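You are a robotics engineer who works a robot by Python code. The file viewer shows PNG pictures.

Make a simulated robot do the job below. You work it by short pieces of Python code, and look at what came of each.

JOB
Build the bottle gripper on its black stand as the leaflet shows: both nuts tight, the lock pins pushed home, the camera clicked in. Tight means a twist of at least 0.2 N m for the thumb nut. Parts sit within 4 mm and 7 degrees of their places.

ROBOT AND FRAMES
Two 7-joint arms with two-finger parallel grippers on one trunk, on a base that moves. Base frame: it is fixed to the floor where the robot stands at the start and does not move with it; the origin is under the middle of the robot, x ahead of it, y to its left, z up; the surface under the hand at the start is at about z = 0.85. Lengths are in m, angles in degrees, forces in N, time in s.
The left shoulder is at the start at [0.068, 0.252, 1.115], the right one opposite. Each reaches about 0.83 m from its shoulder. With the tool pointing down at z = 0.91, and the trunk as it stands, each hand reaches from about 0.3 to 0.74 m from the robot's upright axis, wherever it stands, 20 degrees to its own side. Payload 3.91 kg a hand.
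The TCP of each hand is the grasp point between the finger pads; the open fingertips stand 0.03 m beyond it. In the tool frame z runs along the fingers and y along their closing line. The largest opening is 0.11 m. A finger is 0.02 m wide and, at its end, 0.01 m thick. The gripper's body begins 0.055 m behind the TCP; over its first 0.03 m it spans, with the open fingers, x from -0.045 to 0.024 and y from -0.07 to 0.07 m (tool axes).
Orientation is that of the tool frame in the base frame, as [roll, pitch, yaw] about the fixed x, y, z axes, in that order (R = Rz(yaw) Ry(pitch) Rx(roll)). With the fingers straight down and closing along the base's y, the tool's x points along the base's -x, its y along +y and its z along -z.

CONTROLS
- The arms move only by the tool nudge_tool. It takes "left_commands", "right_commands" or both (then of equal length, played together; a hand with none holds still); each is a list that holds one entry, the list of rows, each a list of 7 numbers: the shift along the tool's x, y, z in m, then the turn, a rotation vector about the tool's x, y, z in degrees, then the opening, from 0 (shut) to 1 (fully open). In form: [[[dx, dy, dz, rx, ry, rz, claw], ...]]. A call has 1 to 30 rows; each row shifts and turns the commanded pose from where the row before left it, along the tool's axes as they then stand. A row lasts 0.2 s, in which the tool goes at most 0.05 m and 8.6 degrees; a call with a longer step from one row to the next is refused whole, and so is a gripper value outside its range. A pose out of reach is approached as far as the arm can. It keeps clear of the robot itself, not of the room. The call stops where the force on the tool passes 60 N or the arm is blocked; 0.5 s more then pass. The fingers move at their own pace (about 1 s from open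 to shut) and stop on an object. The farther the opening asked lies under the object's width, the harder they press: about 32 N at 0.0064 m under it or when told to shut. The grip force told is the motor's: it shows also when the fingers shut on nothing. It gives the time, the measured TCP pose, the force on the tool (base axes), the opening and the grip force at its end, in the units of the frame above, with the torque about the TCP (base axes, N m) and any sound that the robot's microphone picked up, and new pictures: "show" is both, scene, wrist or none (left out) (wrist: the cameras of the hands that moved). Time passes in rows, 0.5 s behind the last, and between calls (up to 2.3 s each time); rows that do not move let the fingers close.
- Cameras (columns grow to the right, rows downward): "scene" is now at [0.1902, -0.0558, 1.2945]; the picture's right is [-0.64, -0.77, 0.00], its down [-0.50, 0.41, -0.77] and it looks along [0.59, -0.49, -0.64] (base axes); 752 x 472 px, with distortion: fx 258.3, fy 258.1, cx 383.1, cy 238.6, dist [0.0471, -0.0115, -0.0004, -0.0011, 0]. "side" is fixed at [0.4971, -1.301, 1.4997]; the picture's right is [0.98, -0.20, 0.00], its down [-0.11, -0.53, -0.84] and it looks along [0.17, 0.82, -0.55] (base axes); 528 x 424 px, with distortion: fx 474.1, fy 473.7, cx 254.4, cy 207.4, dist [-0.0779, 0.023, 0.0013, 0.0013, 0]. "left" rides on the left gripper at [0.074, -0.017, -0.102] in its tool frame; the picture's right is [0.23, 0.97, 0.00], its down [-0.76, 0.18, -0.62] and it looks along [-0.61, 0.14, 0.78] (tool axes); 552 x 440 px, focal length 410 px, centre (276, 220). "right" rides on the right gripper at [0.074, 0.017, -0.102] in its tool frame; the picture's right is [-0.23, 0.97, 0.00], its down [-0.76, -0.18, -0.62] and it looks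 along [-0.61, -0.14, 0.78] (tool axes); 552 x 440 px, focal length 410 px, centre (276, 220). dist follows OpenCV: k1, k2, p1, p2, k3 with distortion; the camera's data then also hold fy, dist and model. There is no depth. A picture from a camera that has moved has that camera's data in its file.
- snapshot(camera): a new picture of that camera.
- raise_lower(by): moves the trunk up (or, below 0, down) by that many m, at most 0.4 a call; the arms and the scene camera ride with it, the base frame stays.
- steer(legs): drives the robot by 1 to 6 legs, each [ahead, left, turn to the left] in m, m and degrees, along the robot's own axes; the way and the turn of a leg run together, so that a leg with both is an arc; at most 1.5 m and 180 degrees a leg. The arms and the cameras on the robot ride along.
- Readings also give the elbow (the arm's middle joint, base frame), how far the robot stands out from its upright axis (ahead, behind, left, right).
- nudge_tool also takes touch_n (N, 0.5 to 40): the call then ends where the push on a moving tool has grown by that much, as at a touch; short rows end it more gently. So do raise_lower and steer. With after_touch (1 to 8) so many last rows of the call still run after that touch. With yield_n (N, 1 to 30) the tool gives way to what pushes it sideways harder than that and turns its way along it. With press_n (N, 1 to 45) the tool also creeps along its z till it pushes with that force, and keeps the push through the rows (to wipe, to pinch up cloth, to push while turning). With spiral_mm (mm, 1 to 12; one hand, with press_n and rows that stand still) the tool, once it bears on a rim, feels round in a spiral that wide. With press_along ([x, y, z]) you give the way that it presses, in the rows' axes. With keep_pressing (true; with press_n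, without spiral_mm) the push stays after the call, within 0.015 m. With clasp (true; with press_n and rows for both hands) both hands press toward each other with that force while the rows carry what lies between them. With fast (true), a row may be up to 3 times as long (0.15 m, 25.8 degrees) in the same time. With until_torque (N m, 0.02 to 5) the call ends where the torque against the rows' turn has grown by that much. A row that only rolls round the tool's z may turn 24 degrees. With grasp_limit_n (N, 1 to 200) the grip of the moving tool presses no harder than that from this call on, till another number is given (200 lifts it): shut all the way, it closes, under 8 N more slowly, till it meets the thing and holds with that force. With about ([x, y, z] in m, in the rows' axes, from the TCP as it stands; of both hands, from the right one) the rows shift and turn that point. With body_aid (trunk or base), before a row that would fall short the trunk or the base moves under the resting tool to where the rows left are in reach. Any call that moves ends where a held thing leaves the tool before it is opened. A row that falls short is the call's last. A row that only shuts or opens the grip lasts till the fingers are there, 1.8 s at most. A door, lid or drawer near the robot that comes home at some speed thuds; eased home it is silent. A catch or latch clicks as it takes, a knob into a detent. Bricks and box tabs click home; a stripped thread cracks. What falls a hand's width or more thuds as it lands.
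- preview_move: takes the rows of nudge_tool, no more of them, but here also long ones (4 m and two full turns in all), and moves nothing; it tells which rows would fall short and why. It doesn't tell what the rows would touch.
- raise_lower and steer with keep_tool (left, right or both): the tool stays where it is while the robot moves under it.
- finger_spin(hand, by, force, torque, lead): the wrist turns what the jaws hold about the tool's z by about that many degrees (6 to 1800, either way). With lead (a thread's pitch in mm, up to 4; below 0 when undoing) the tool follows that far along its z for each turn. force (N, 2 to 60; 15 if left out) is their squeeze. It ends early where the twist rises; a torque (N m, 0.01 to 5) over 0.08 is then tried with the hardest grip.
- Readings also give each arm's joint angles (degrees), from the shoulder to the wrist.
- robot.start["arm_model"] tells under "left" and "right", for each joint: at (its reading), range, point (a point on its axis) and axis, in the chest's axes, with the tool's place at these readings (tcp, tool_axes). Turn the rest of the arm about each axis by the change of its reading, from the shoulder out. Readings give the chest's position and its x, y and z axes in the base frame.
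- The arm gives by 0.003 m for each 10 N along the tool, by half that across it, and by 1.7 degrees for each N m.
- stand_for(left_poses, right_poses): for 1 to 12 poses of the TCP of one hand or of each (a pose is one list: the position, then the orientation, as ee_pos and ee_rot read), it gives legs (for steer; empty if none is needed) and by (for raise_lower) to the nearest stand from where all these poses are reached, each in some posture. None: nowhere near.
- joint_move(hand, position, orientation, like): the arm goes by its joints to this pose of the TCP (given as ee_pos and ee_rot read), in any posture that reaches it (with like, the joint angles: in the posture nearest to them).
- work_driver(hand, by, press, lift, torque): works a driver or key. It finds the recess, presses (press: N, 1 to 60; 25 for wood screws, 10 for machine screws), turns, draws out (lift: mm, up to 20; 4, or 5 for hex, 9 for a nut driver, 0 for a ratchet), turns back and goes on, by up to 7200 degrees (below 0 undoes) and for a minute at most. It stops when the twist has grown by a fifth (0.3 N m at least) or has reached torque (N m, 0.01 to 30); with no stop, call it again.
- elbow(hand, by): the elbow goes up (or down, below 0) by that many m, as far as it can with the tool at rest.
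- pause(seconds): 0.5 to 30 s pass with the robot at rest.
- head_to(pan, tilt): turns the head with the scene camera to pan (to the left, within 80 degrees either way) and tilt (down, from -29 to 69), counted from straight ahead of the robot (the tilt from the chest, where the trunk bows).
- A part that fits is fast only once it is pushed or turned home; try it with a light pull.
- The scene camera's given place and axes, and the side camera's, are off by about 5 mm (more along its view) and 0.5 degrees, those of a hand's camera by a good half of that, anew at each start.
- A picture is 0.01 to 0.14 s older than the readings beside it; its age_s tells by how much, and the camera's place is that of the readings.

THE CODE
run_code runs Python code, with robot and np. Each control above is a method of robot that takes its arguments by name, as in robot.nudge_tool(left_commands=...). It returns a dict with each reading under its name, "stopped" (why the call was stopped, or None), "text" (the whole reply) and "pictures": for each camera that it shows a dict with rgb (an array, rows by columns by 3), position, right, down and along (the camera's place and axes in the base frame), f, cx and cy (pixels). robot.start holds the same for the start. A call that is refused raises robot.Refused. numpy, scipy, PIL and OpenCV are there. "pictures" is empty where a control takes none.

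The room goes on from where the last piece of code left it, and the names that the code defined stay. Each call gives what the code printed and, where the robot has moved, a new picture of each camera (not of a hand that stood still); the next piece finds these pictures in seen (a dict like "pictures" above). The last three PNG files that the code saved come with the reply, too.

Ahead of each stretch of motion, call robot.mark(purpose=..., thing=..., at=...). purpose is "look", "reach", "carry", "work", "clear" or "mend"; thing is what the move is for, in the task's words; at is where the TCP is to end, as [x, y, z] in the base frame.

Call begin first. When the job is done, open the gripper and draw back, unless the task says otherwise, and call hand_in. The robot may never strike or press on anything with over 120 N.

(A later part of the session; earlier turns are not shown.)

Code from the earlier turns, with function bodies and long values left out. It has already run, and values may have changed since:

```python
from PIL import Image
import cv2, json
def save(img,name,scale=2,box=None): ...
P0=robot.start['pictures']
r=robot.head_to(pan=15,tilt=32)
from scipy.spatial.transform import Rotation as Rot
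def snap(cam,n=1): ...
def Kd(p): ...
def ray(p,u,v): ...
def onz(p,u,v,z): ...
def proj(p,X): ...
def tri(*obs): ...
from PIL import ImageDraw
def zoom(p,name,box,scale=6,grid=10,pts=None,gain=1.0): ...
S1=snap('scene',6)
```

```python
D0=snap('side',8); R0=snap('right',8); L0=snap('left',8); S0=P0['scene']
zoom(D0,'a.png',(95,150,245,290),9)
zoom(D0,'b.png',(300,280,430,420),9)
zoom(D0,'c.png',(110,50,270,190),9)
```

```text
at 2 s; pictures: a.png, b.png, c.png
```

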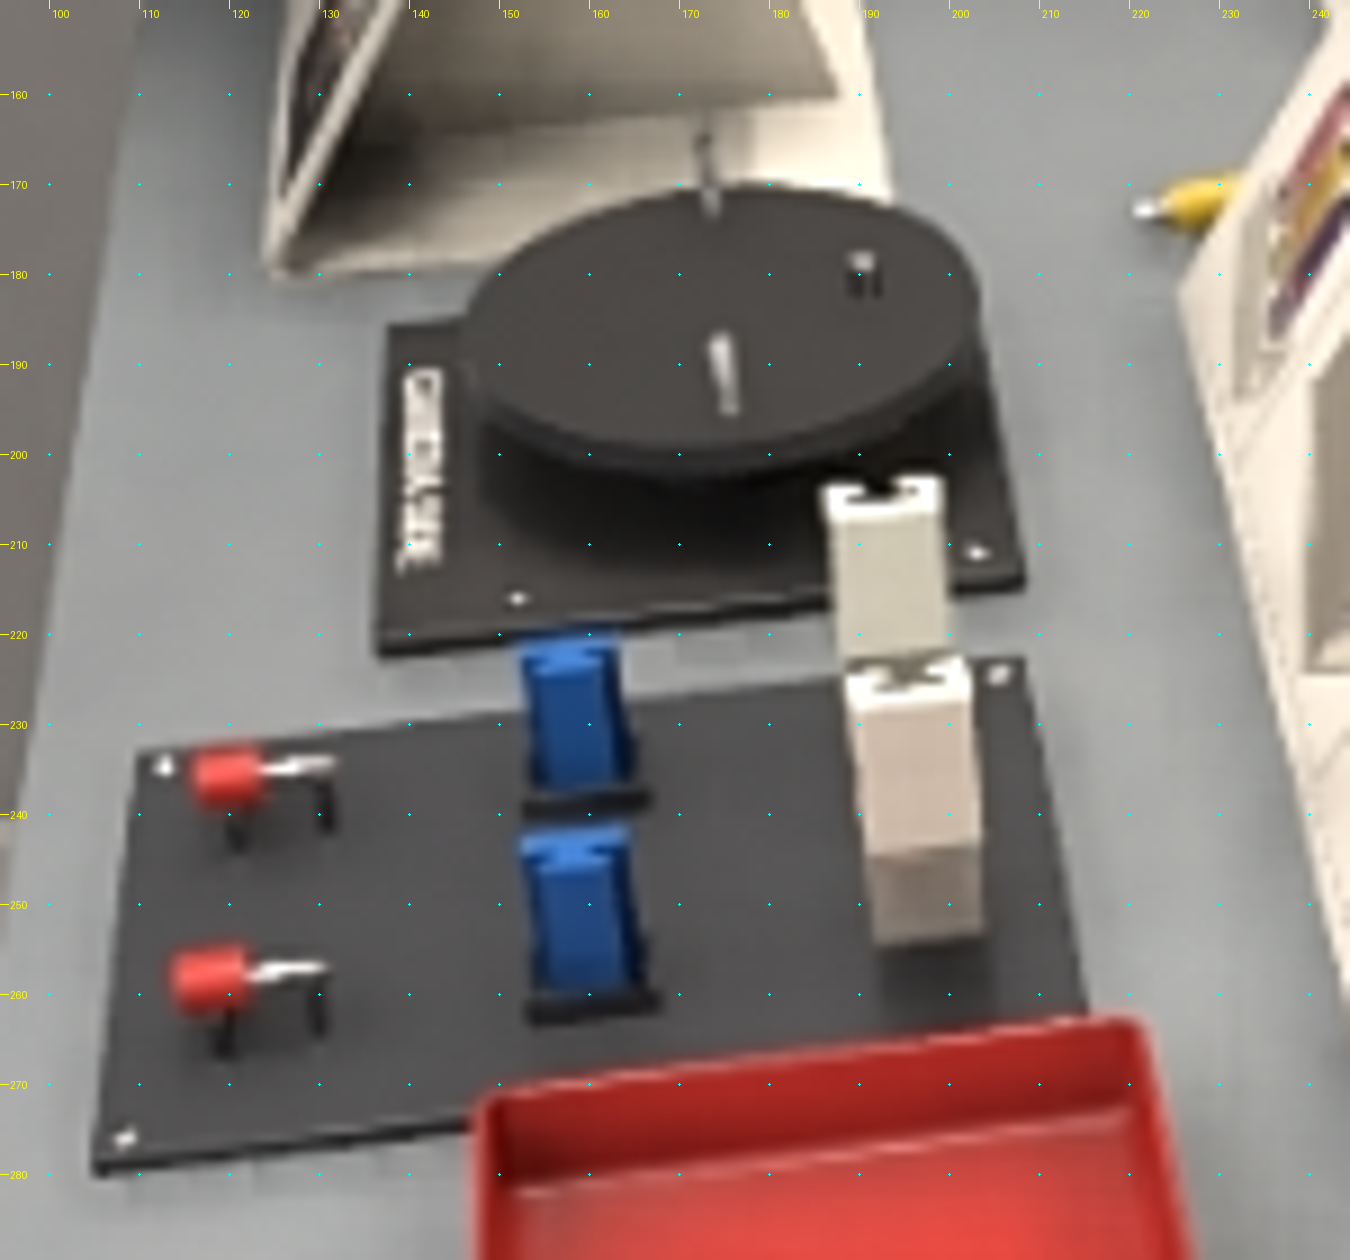

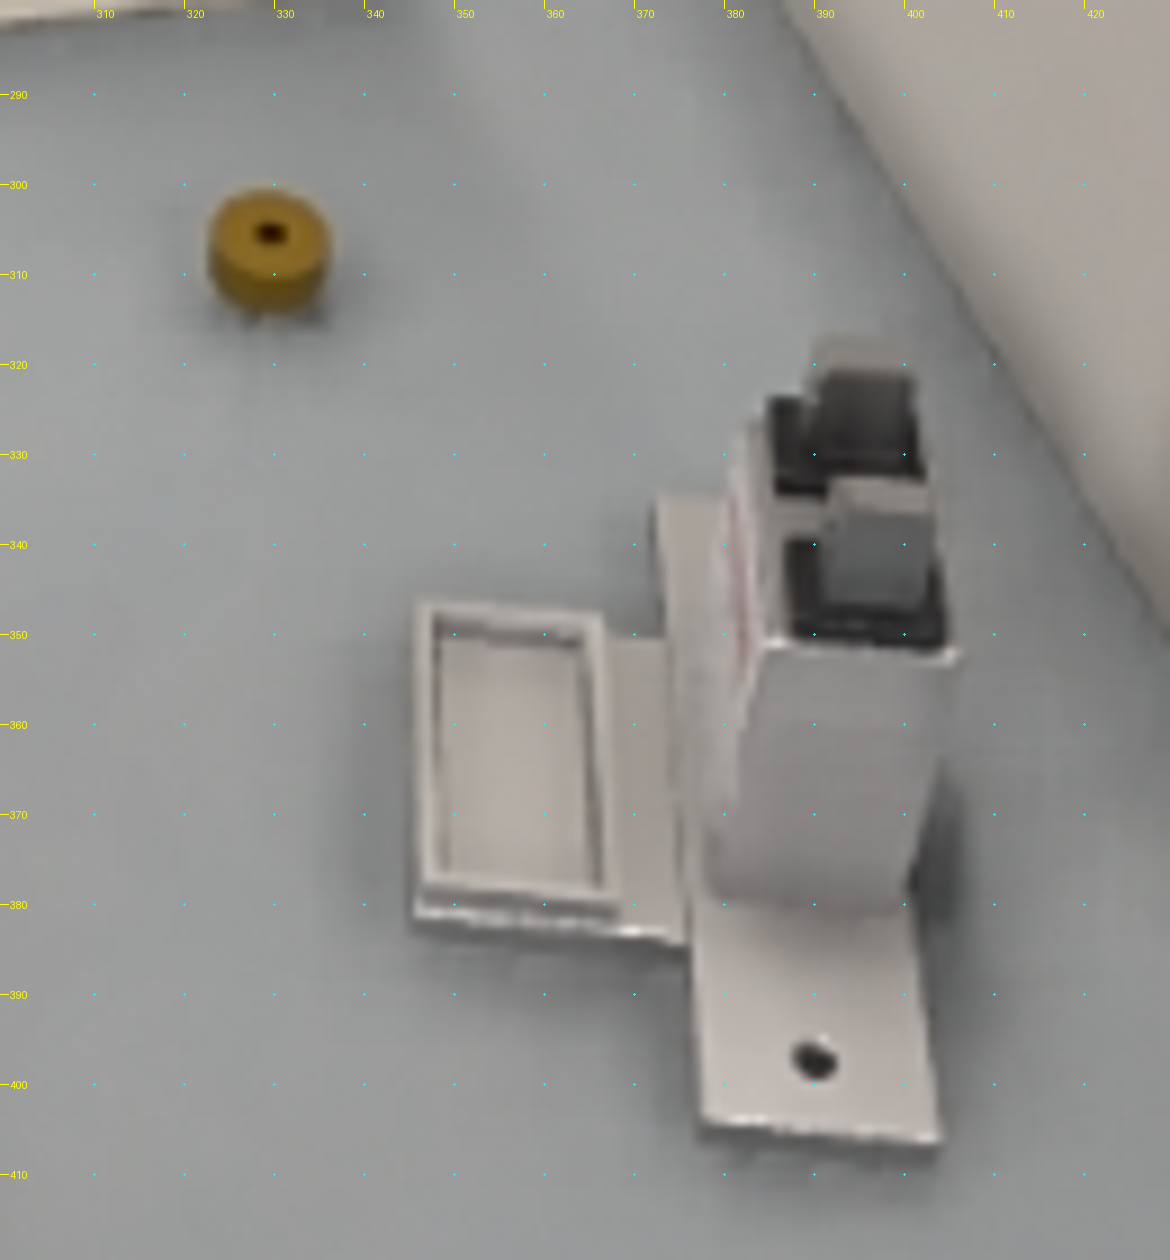

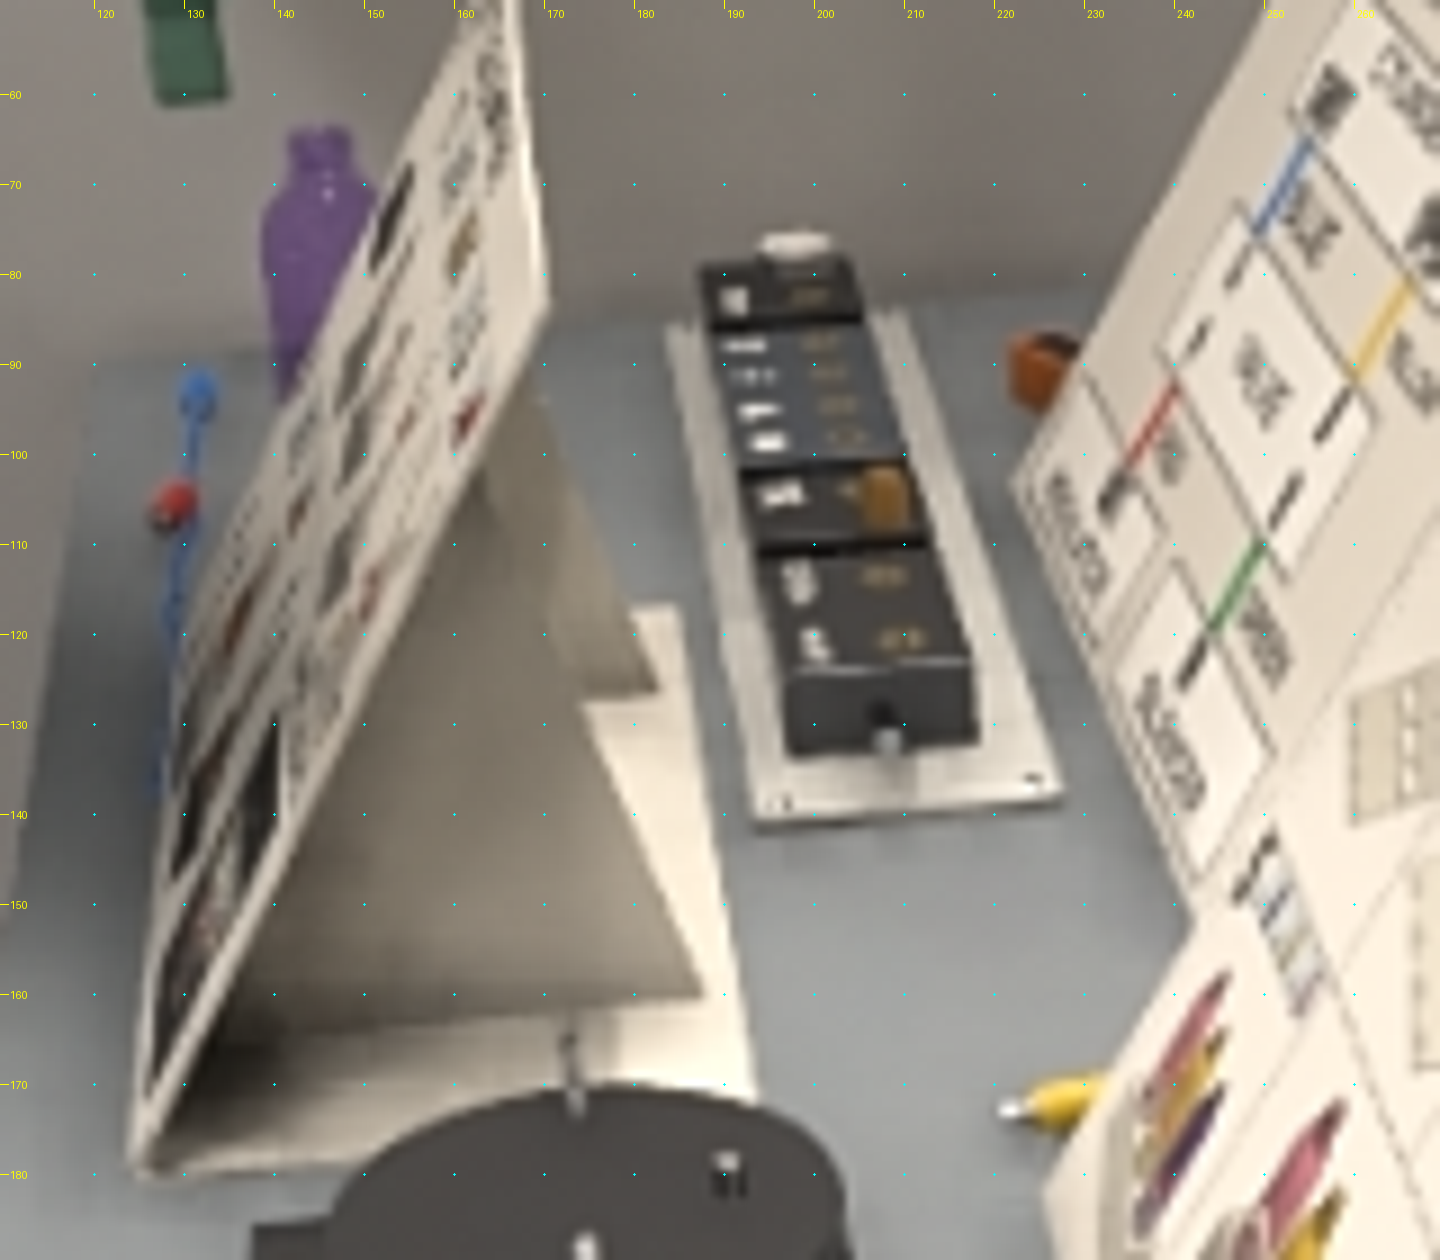

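```python
zoom(S0,'a.png',(305,190,515,350),8,gain=1.3)
zoom(S0,'b.png',(410,125,490,205),14,gain=1.3)
zoom(R0,'c.png',(150,30,552,290),4.5,grid=20,gain=1.2)
```

```text
at 2 s; pictures: a.png, b.png, c.png
```

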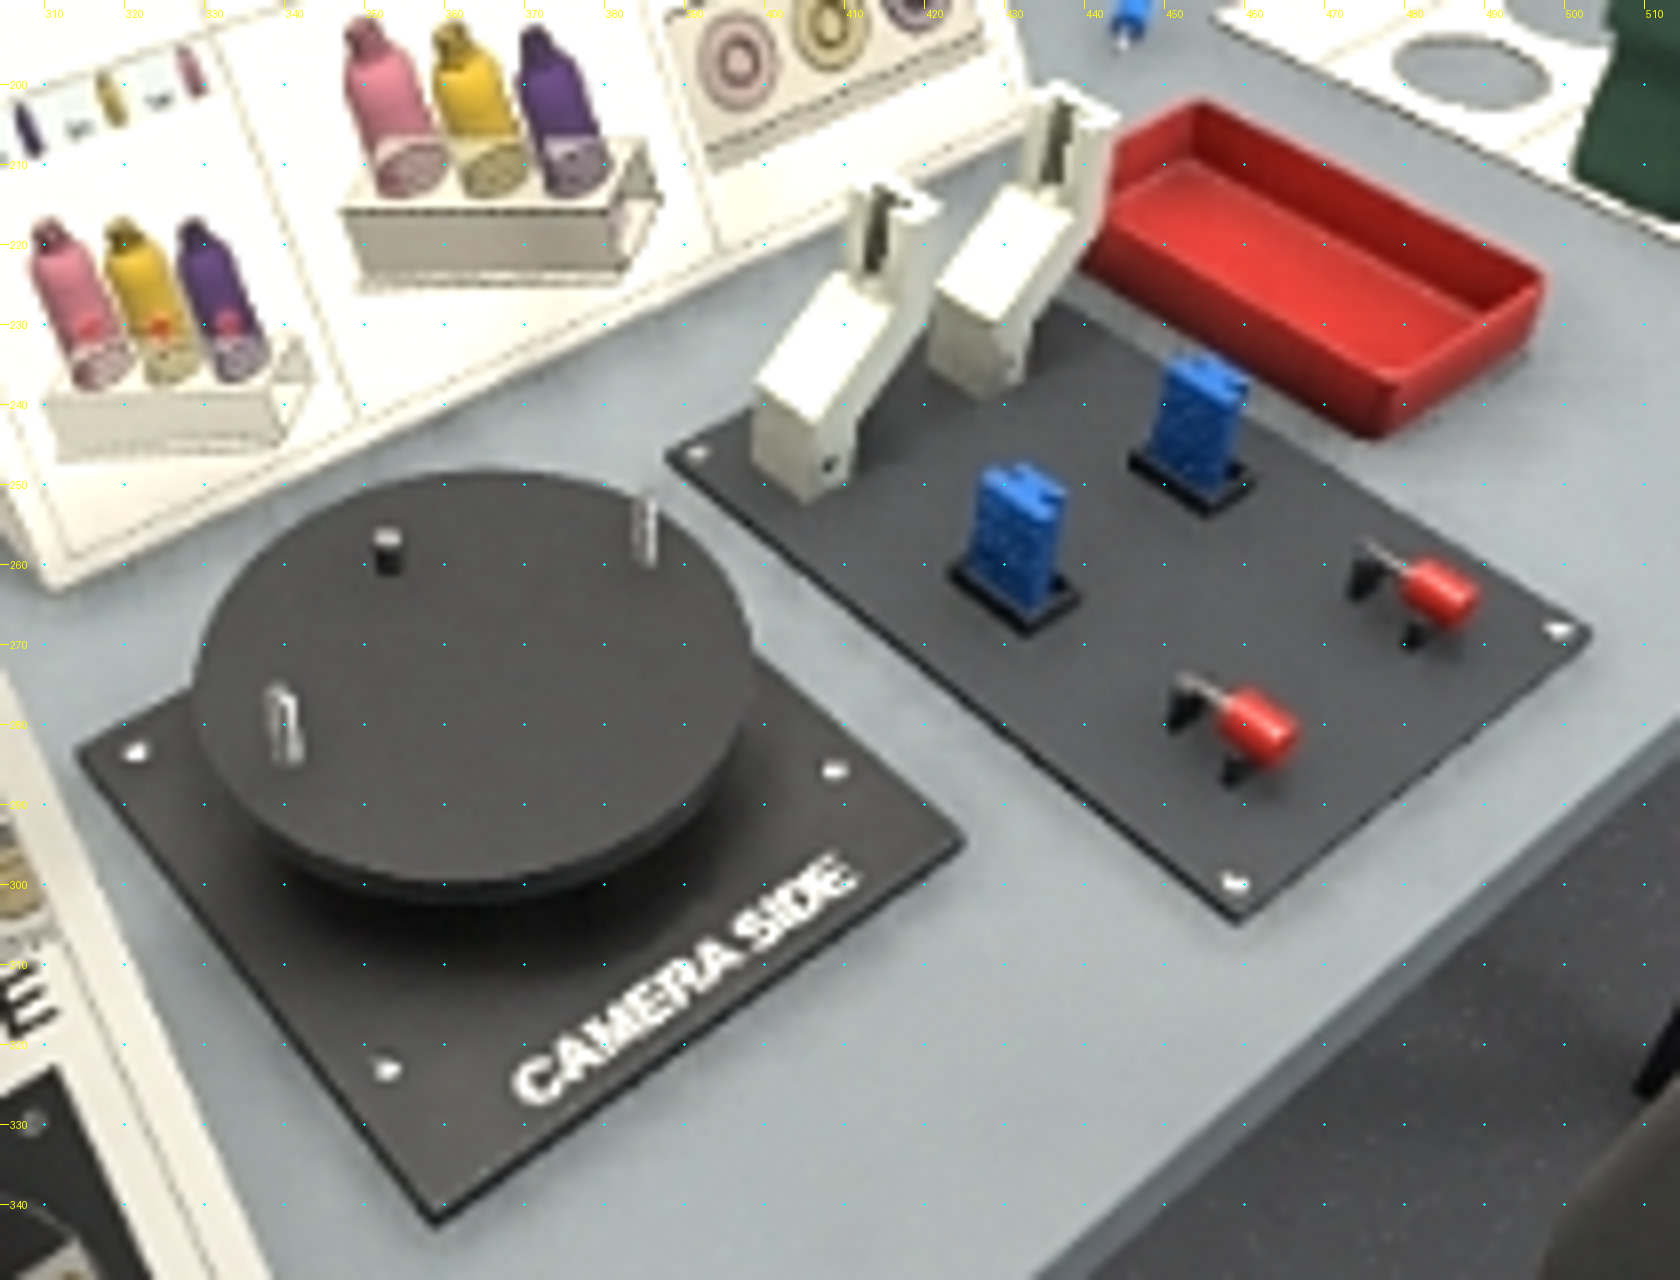

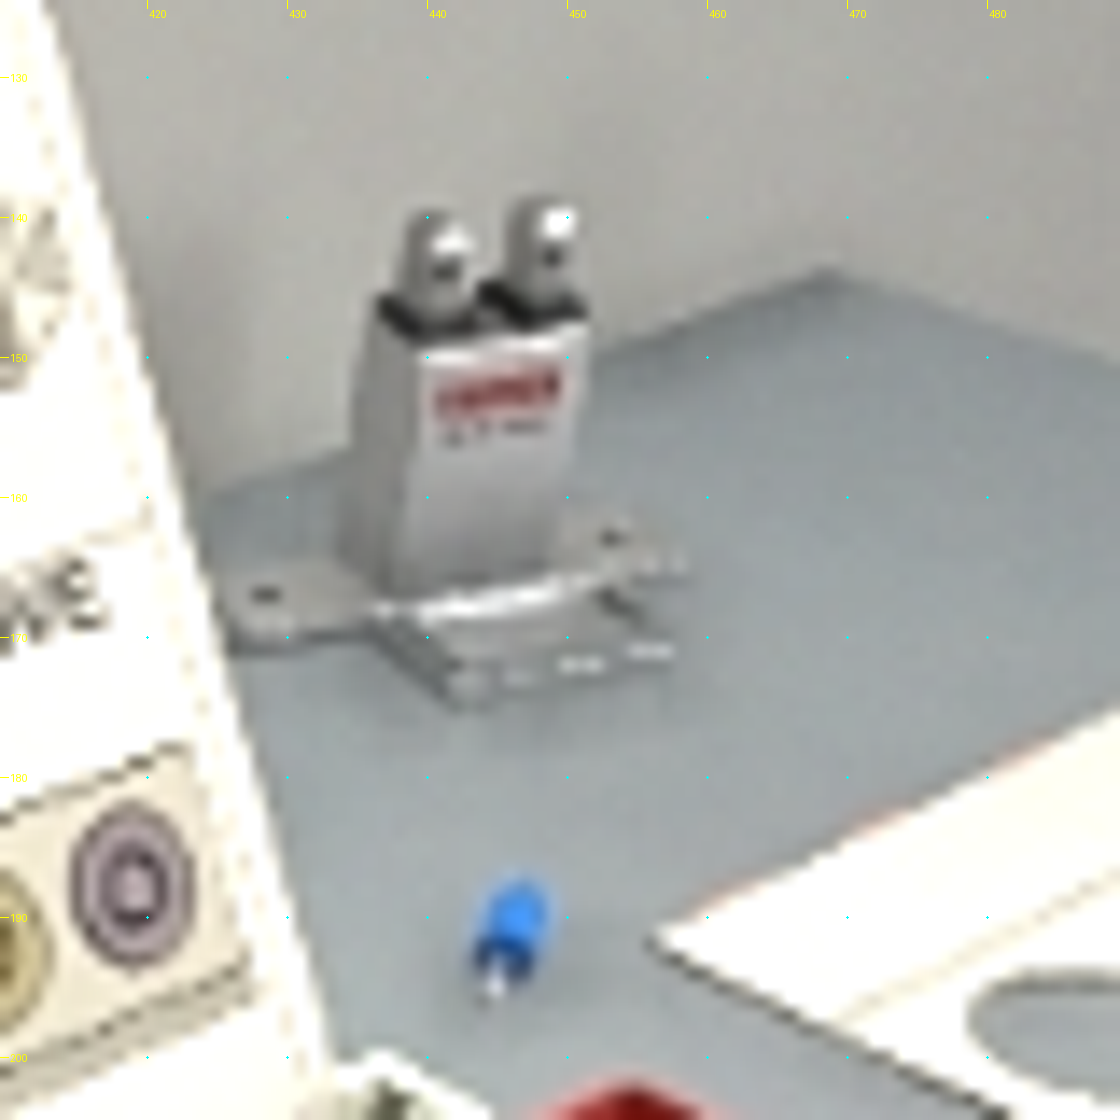

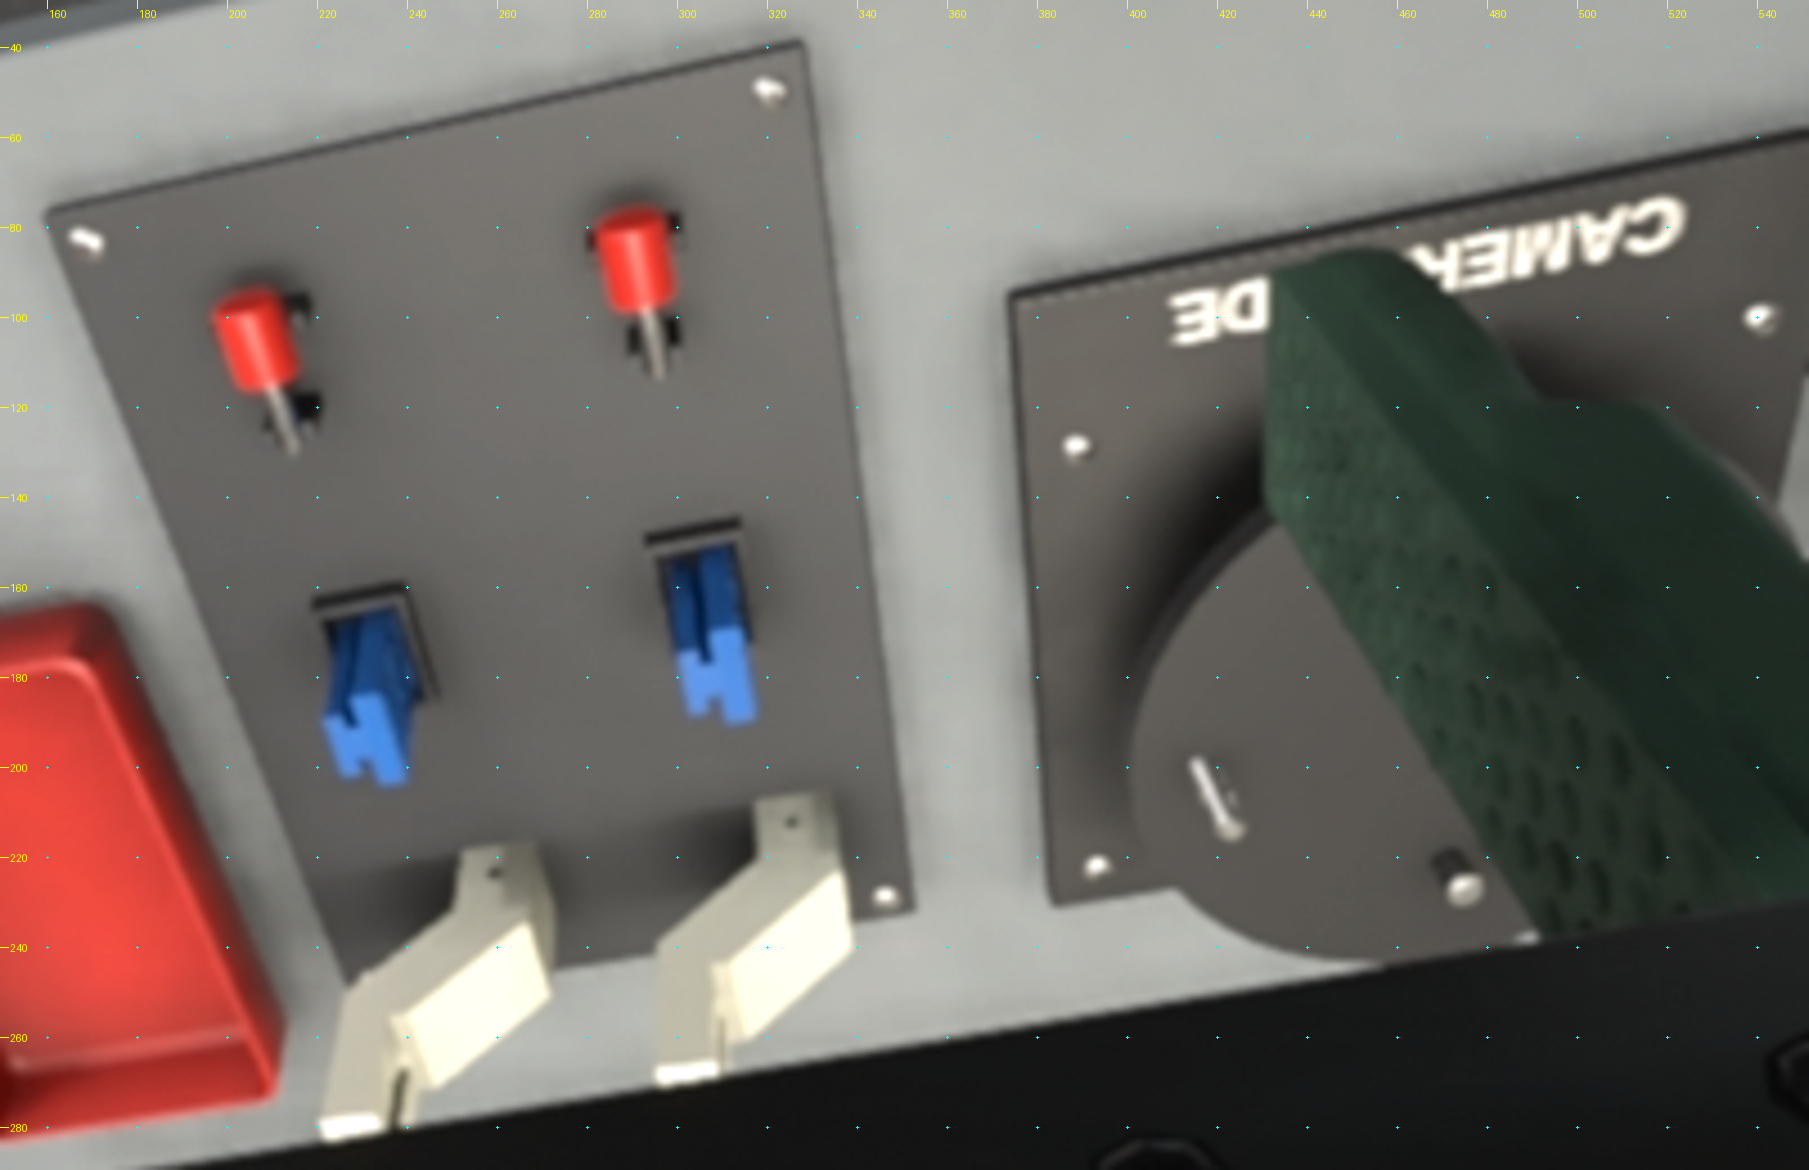

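```python
IM={'D0':('side',D0),'S0':('scene',S0),'S1':('scene',S1),'R0':('right',R0),'L0':('left',L0)}
OBS={}
def add(img,**k):
    for n,uv in k.items(): OBS.setdefault(n,{})[img]=tuple(uv)
add('D0',tA=(112.7,234.7),tB=(108.4,275.9),tC=(205.5,224.4),sB=(151.9,215.9),sD=(202.9,210.8),studR=(174.6,187.5),studL=(172.6,164.0),dowel=(190.3,178.5),holeR=(390.0,397.4))
add('S0',tA=(458.9,299.9),tB=(499.1,268.1),tC=(391.5,246.1),sB=(408.8,285.8),sA=(353.0,323.3),sC=(321.4,283.5),studR=(385.1,252),studL=(339.5,275.8),dowel=(352.9,256.6),holeR=(453.3,162.9))
add('R0',tA=(320.4,49.5),tB=(168.8,83.1),tC=(346.2,228.8),sB=(388.8,128.6),sA=(540.8,100.2),sD=(393.5,222.2),studR=(423.1,213.7),dowel=(475.1,227.1))
for n,o in OBS.items():
    if len(o)>1: print(n,tri(*[(IM[i][1],*uv) for i,uv in o.items()]))
print('holeL',onz(S0,428.4,166.9,.856))
print('nutA',onz(D0,329.5,305.4,.861))
print('nutB',onz(L0,124,251,.861))
print('cam',onz(D0,226,89,.875))
for n,uv in dict(gl1=(124,180),gl2=(185,117),disp1=(252,287),disp2=(343,277),disp3=(226,182),air1=(222,103),man1=(193,141),man2=(227,138),man3=(184,86),edge=(72,420),edge2=(119,90),back=(474,422),back2=(387,281)).items(): print(n,onz(D0,*uv,.85).round(3))
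print('gl top R',tri((D0,170,84),(S0,271,199),(S1,578,262)))
print('gl top L',tri((D0,166,43),(S1,277,220)))
print('disp top R',tri((D0,336,164),(S0,408,104)))
print('disp top L',tri((D0,283,86),(S0,256,134)))
print('air top L',tri((D0,262,31),(S1,319,161)))
print('air top R',tri((D0,294,64),(S1,478,179),(S0,149,142)))
print('bottle',tri((D0,145,64),(S1,214,284)))
zoom(L0,'a.png',(0,0,220,300),5,grid=20,gain=1.3)
zoom(S1,'b.png',(550,340,752,472),8,gain=1.3)
```

```text
tA (array([ 0.3505, -0.3844,  0.8566]), [array([-2.9,  1.6]), array([-2.2, -1.9]), array([2.2, 1.3])])
tB (array([ 0.3477, -0.5275,  0.8569]), [array([-3.1,  1.3]), array([-2.1, -1.3]), array([1.3, 1.1])])
tC (array([ 0.5654, -0.388 ,  0.8549]), [array([-2.3,  2.4]), array([-1.3, -1.3]), array([1.4, 2.2])])
sB (array([ 0.4416, -0.3299,  0.858 ]), [array([-2.6,  2.2]), array([-1.8, -1.8]), array([2.3, 2. ])])
sD (array([ 0.5685, -0.3312,  0.8575]), [array([-1.2,  1.8]), array([2.5, 3.8])])
studR (array([ 0.5045, -0.3152,  0.9214]), [array([-2. ,  2.1]), array([-1.7, -1.8]), array([1.5, 1.5])])
studL (array([ 0.5069, -0.2019,  0.9261]), [array([-2. ,  1.9]), array([-2.6, -2.6])])
dowel (array([ 0.5462, -0.2599,  0.9097]), [array([-1.9,  2.3]), array([-1.6, -1.4]), array([1.5, 2.6])])
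holeR (array([ 0.7887, -0.911 ,  0.858 ]), [array([-2.4,  2.4]), array([-0.9, -0.9])])
sA (array([ 0.4422, -0.1872,  0.8533]), [array([-0.6, -1. ]), array([-0.2, -2.2])])
holeL [ 0.82208325 -0.80667289  0.856     ]
nutA [ 0.76724088 -0.70005528  0.861     ]
nutB [ 0.79907154 -0.13916568  0.861     ]
cam [0.76028002 0.5046024  0.875     ]
gl1 [ 0.376 -0.112  0.85 ]
gl2 [0.58  0.309 0.85 ]
disp1 [ 0.637 -0.609  0.85 ]
disp2 [ 0.826 -0.618  0.85 ]
disp3 [ 0.652 -0.183  0.85 ]
air1 [0.731 0.42  0.85 ]
man1 [0.589 0.101 0.85 ]
man2 [0.7  0.1  0.85]
man3 [0.604 0.653 0.85 ]
edge [ 0.311 -0.843  0.85 ]
edge2 [0.336 0.666 0.85 ]
back [ 0.904 -0.971  0.85 ]
back2 [ 0.91  -0.649  0.85 ]
gl top R (array([ 0.5227, -0.1344,  1.1143]), [array([-1.4,  2.2]), array([ 0. , -3.9]), array([-3.8, -1.9])])
gl top L (array([0.5343, 0.2909, 1.1129]), [array([-0.6,  1.9]), array([-0.6, -3.9])])
disp top R (array([ 0.7782, -0.6277,  1.1162]), [array([-1.5,  3. ]), array([-1., -2.])])
disp top L (array([ 0.7965, -0.2072,  1.1138]), [array([-0.6,  2. ]), array([-1.6, -2.4])])
air top L (array([0.8775, 0.3899, 1.1118]), [array([-0.3,  2. ]), array([-0.5, -2.6])])
air top R (array([ 0.8708, -0.0362,  1.1074]), [array([-1.5,  4.8]), array([-0.6, -5.9]), array([ 0.9, -0. ])])
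bottle (array([0.4558, 0.3716, 1.0263]), [array([-1.1,  1.9]), array([ 0.1, -4.7])])
at 2 s; pictures: a.png, b.png
```

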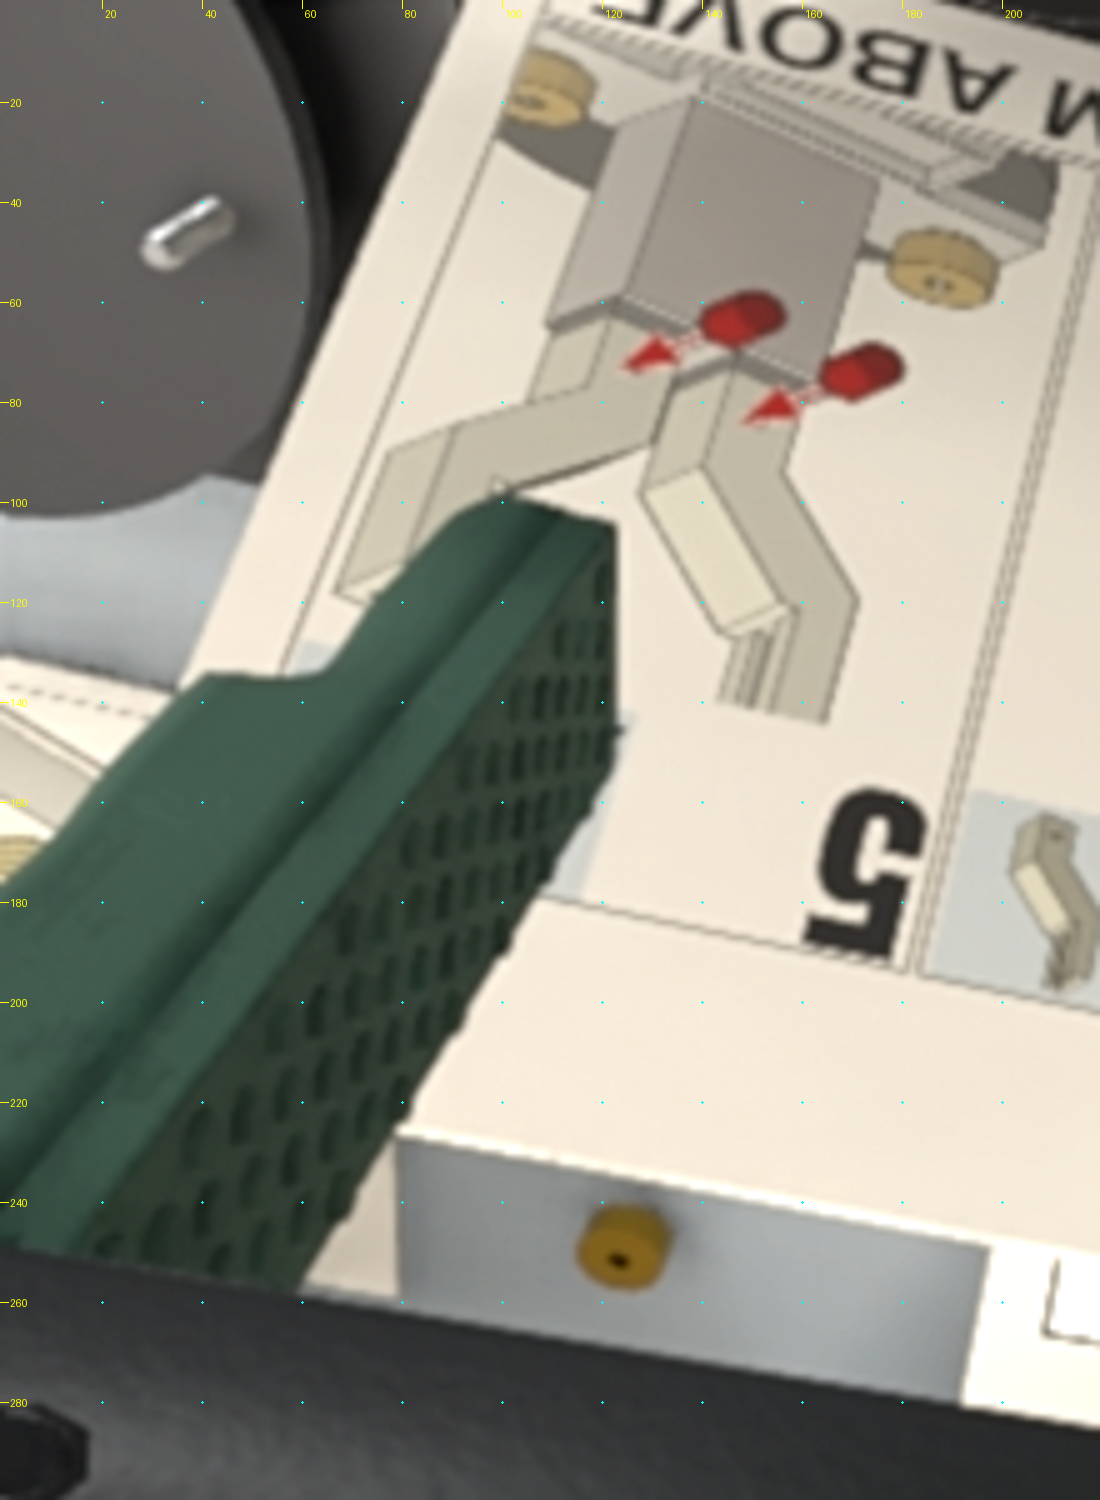

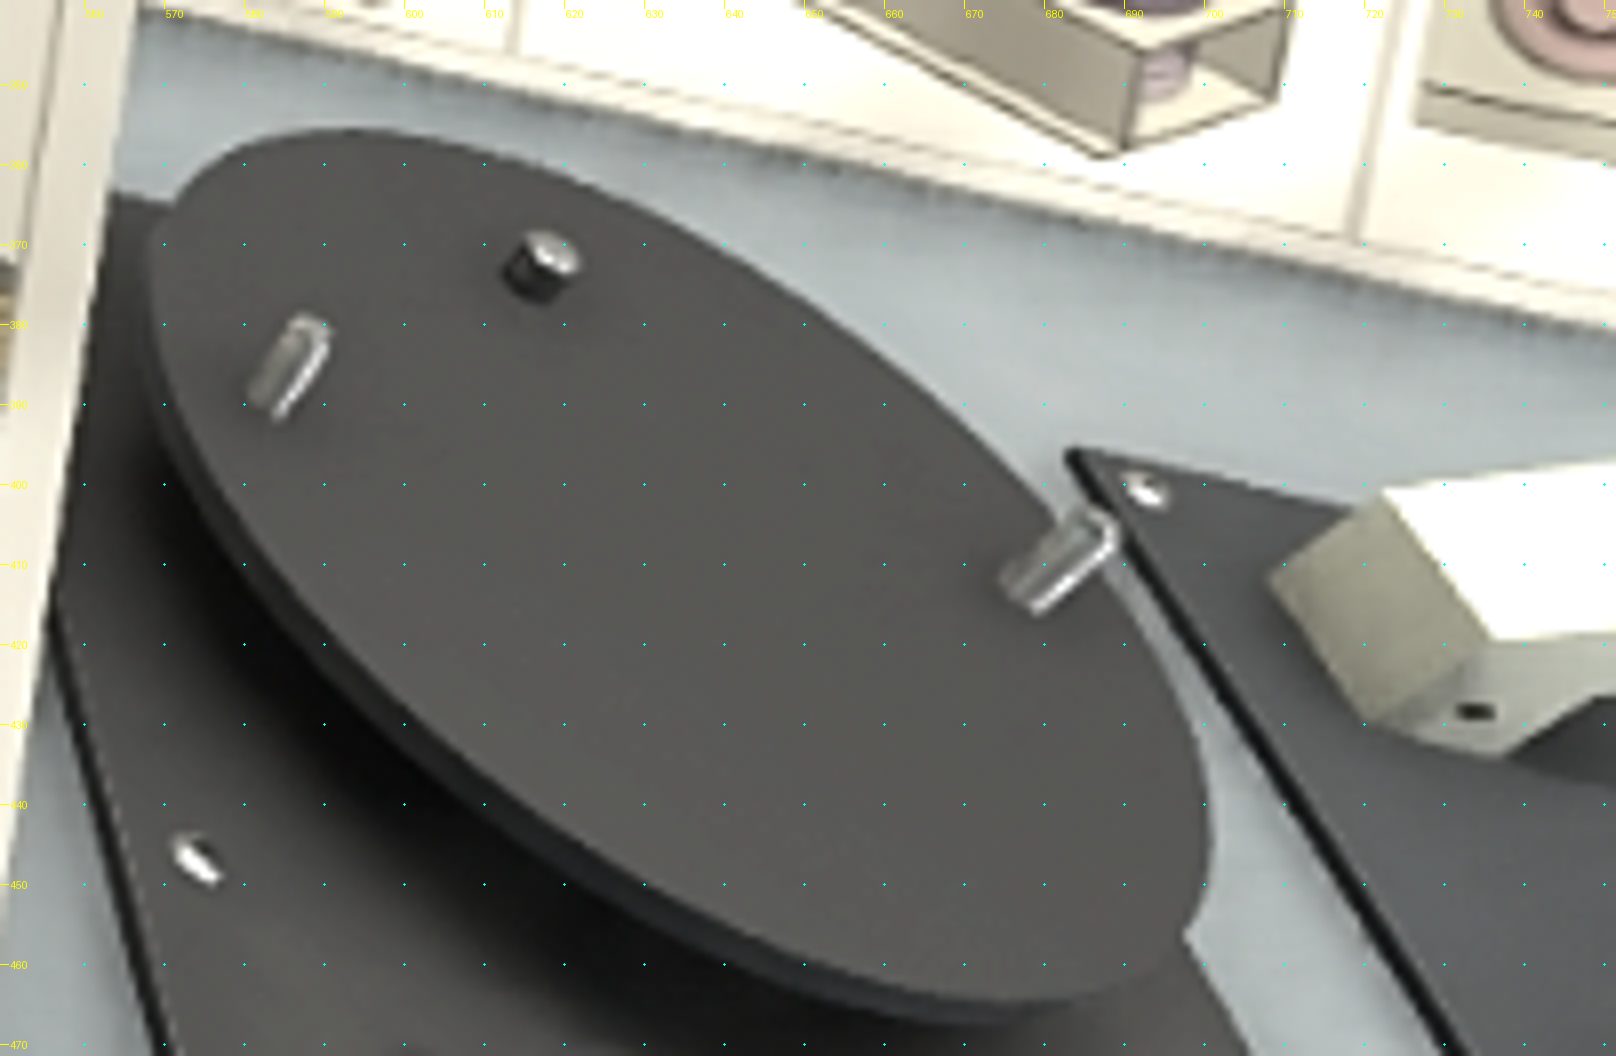

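```python
add('S1',studL=(587.8,380.8),studR=(686.0,405.6),dowel=(618.5,371.2),tC=(692.8,400.9),sA=(574.2,447.0))
add('L0',studL=(31.7,49.5),nutB=(123.3,251.5))
def Rm(rpy): return Rot.from_euler('xyz',rpy,degrees=True).as_matrix()
def box_pts(pos,R,xs,ys,zs): return np.array([np.array(pos)+R@np.array([x,y,z]) for x in xs for y in ys for z in zs])
st=robot.start
pl,Rl=np.array(st['left_ee_pos']),Rm(st['left_ee_rot']); pr,Rr=np.array(st['right_ee_pos']),Rm(st['right_ee_rot'])
def hp(p,R): return np.vstack([box_pts(p,R,[-.01,.01],[-.055,.055],[.03,0]),box_pts(p,R,[-.045,.024],[-.07,.07],[-.055,-.085])])
zoom(S1,'a.png',(380,0,680,290),5,grid=20,pts=proj(S1,hp(pl,Rl)),gain=1.6)
zoom(D0,'b.png',(0,0,160,170),8,pts=proj(D0,np.vstack([hp(pl,Rl),hp(pr,Rr)])),gain=1.2)
zoom(S0,'c.png',(490,0,752,230),6,grid=20,pts=proj(S0,hp(pr,Rr)),gain=1.6)
```

```text
at 2 s; pictures: a.png, b.png, c.png
```

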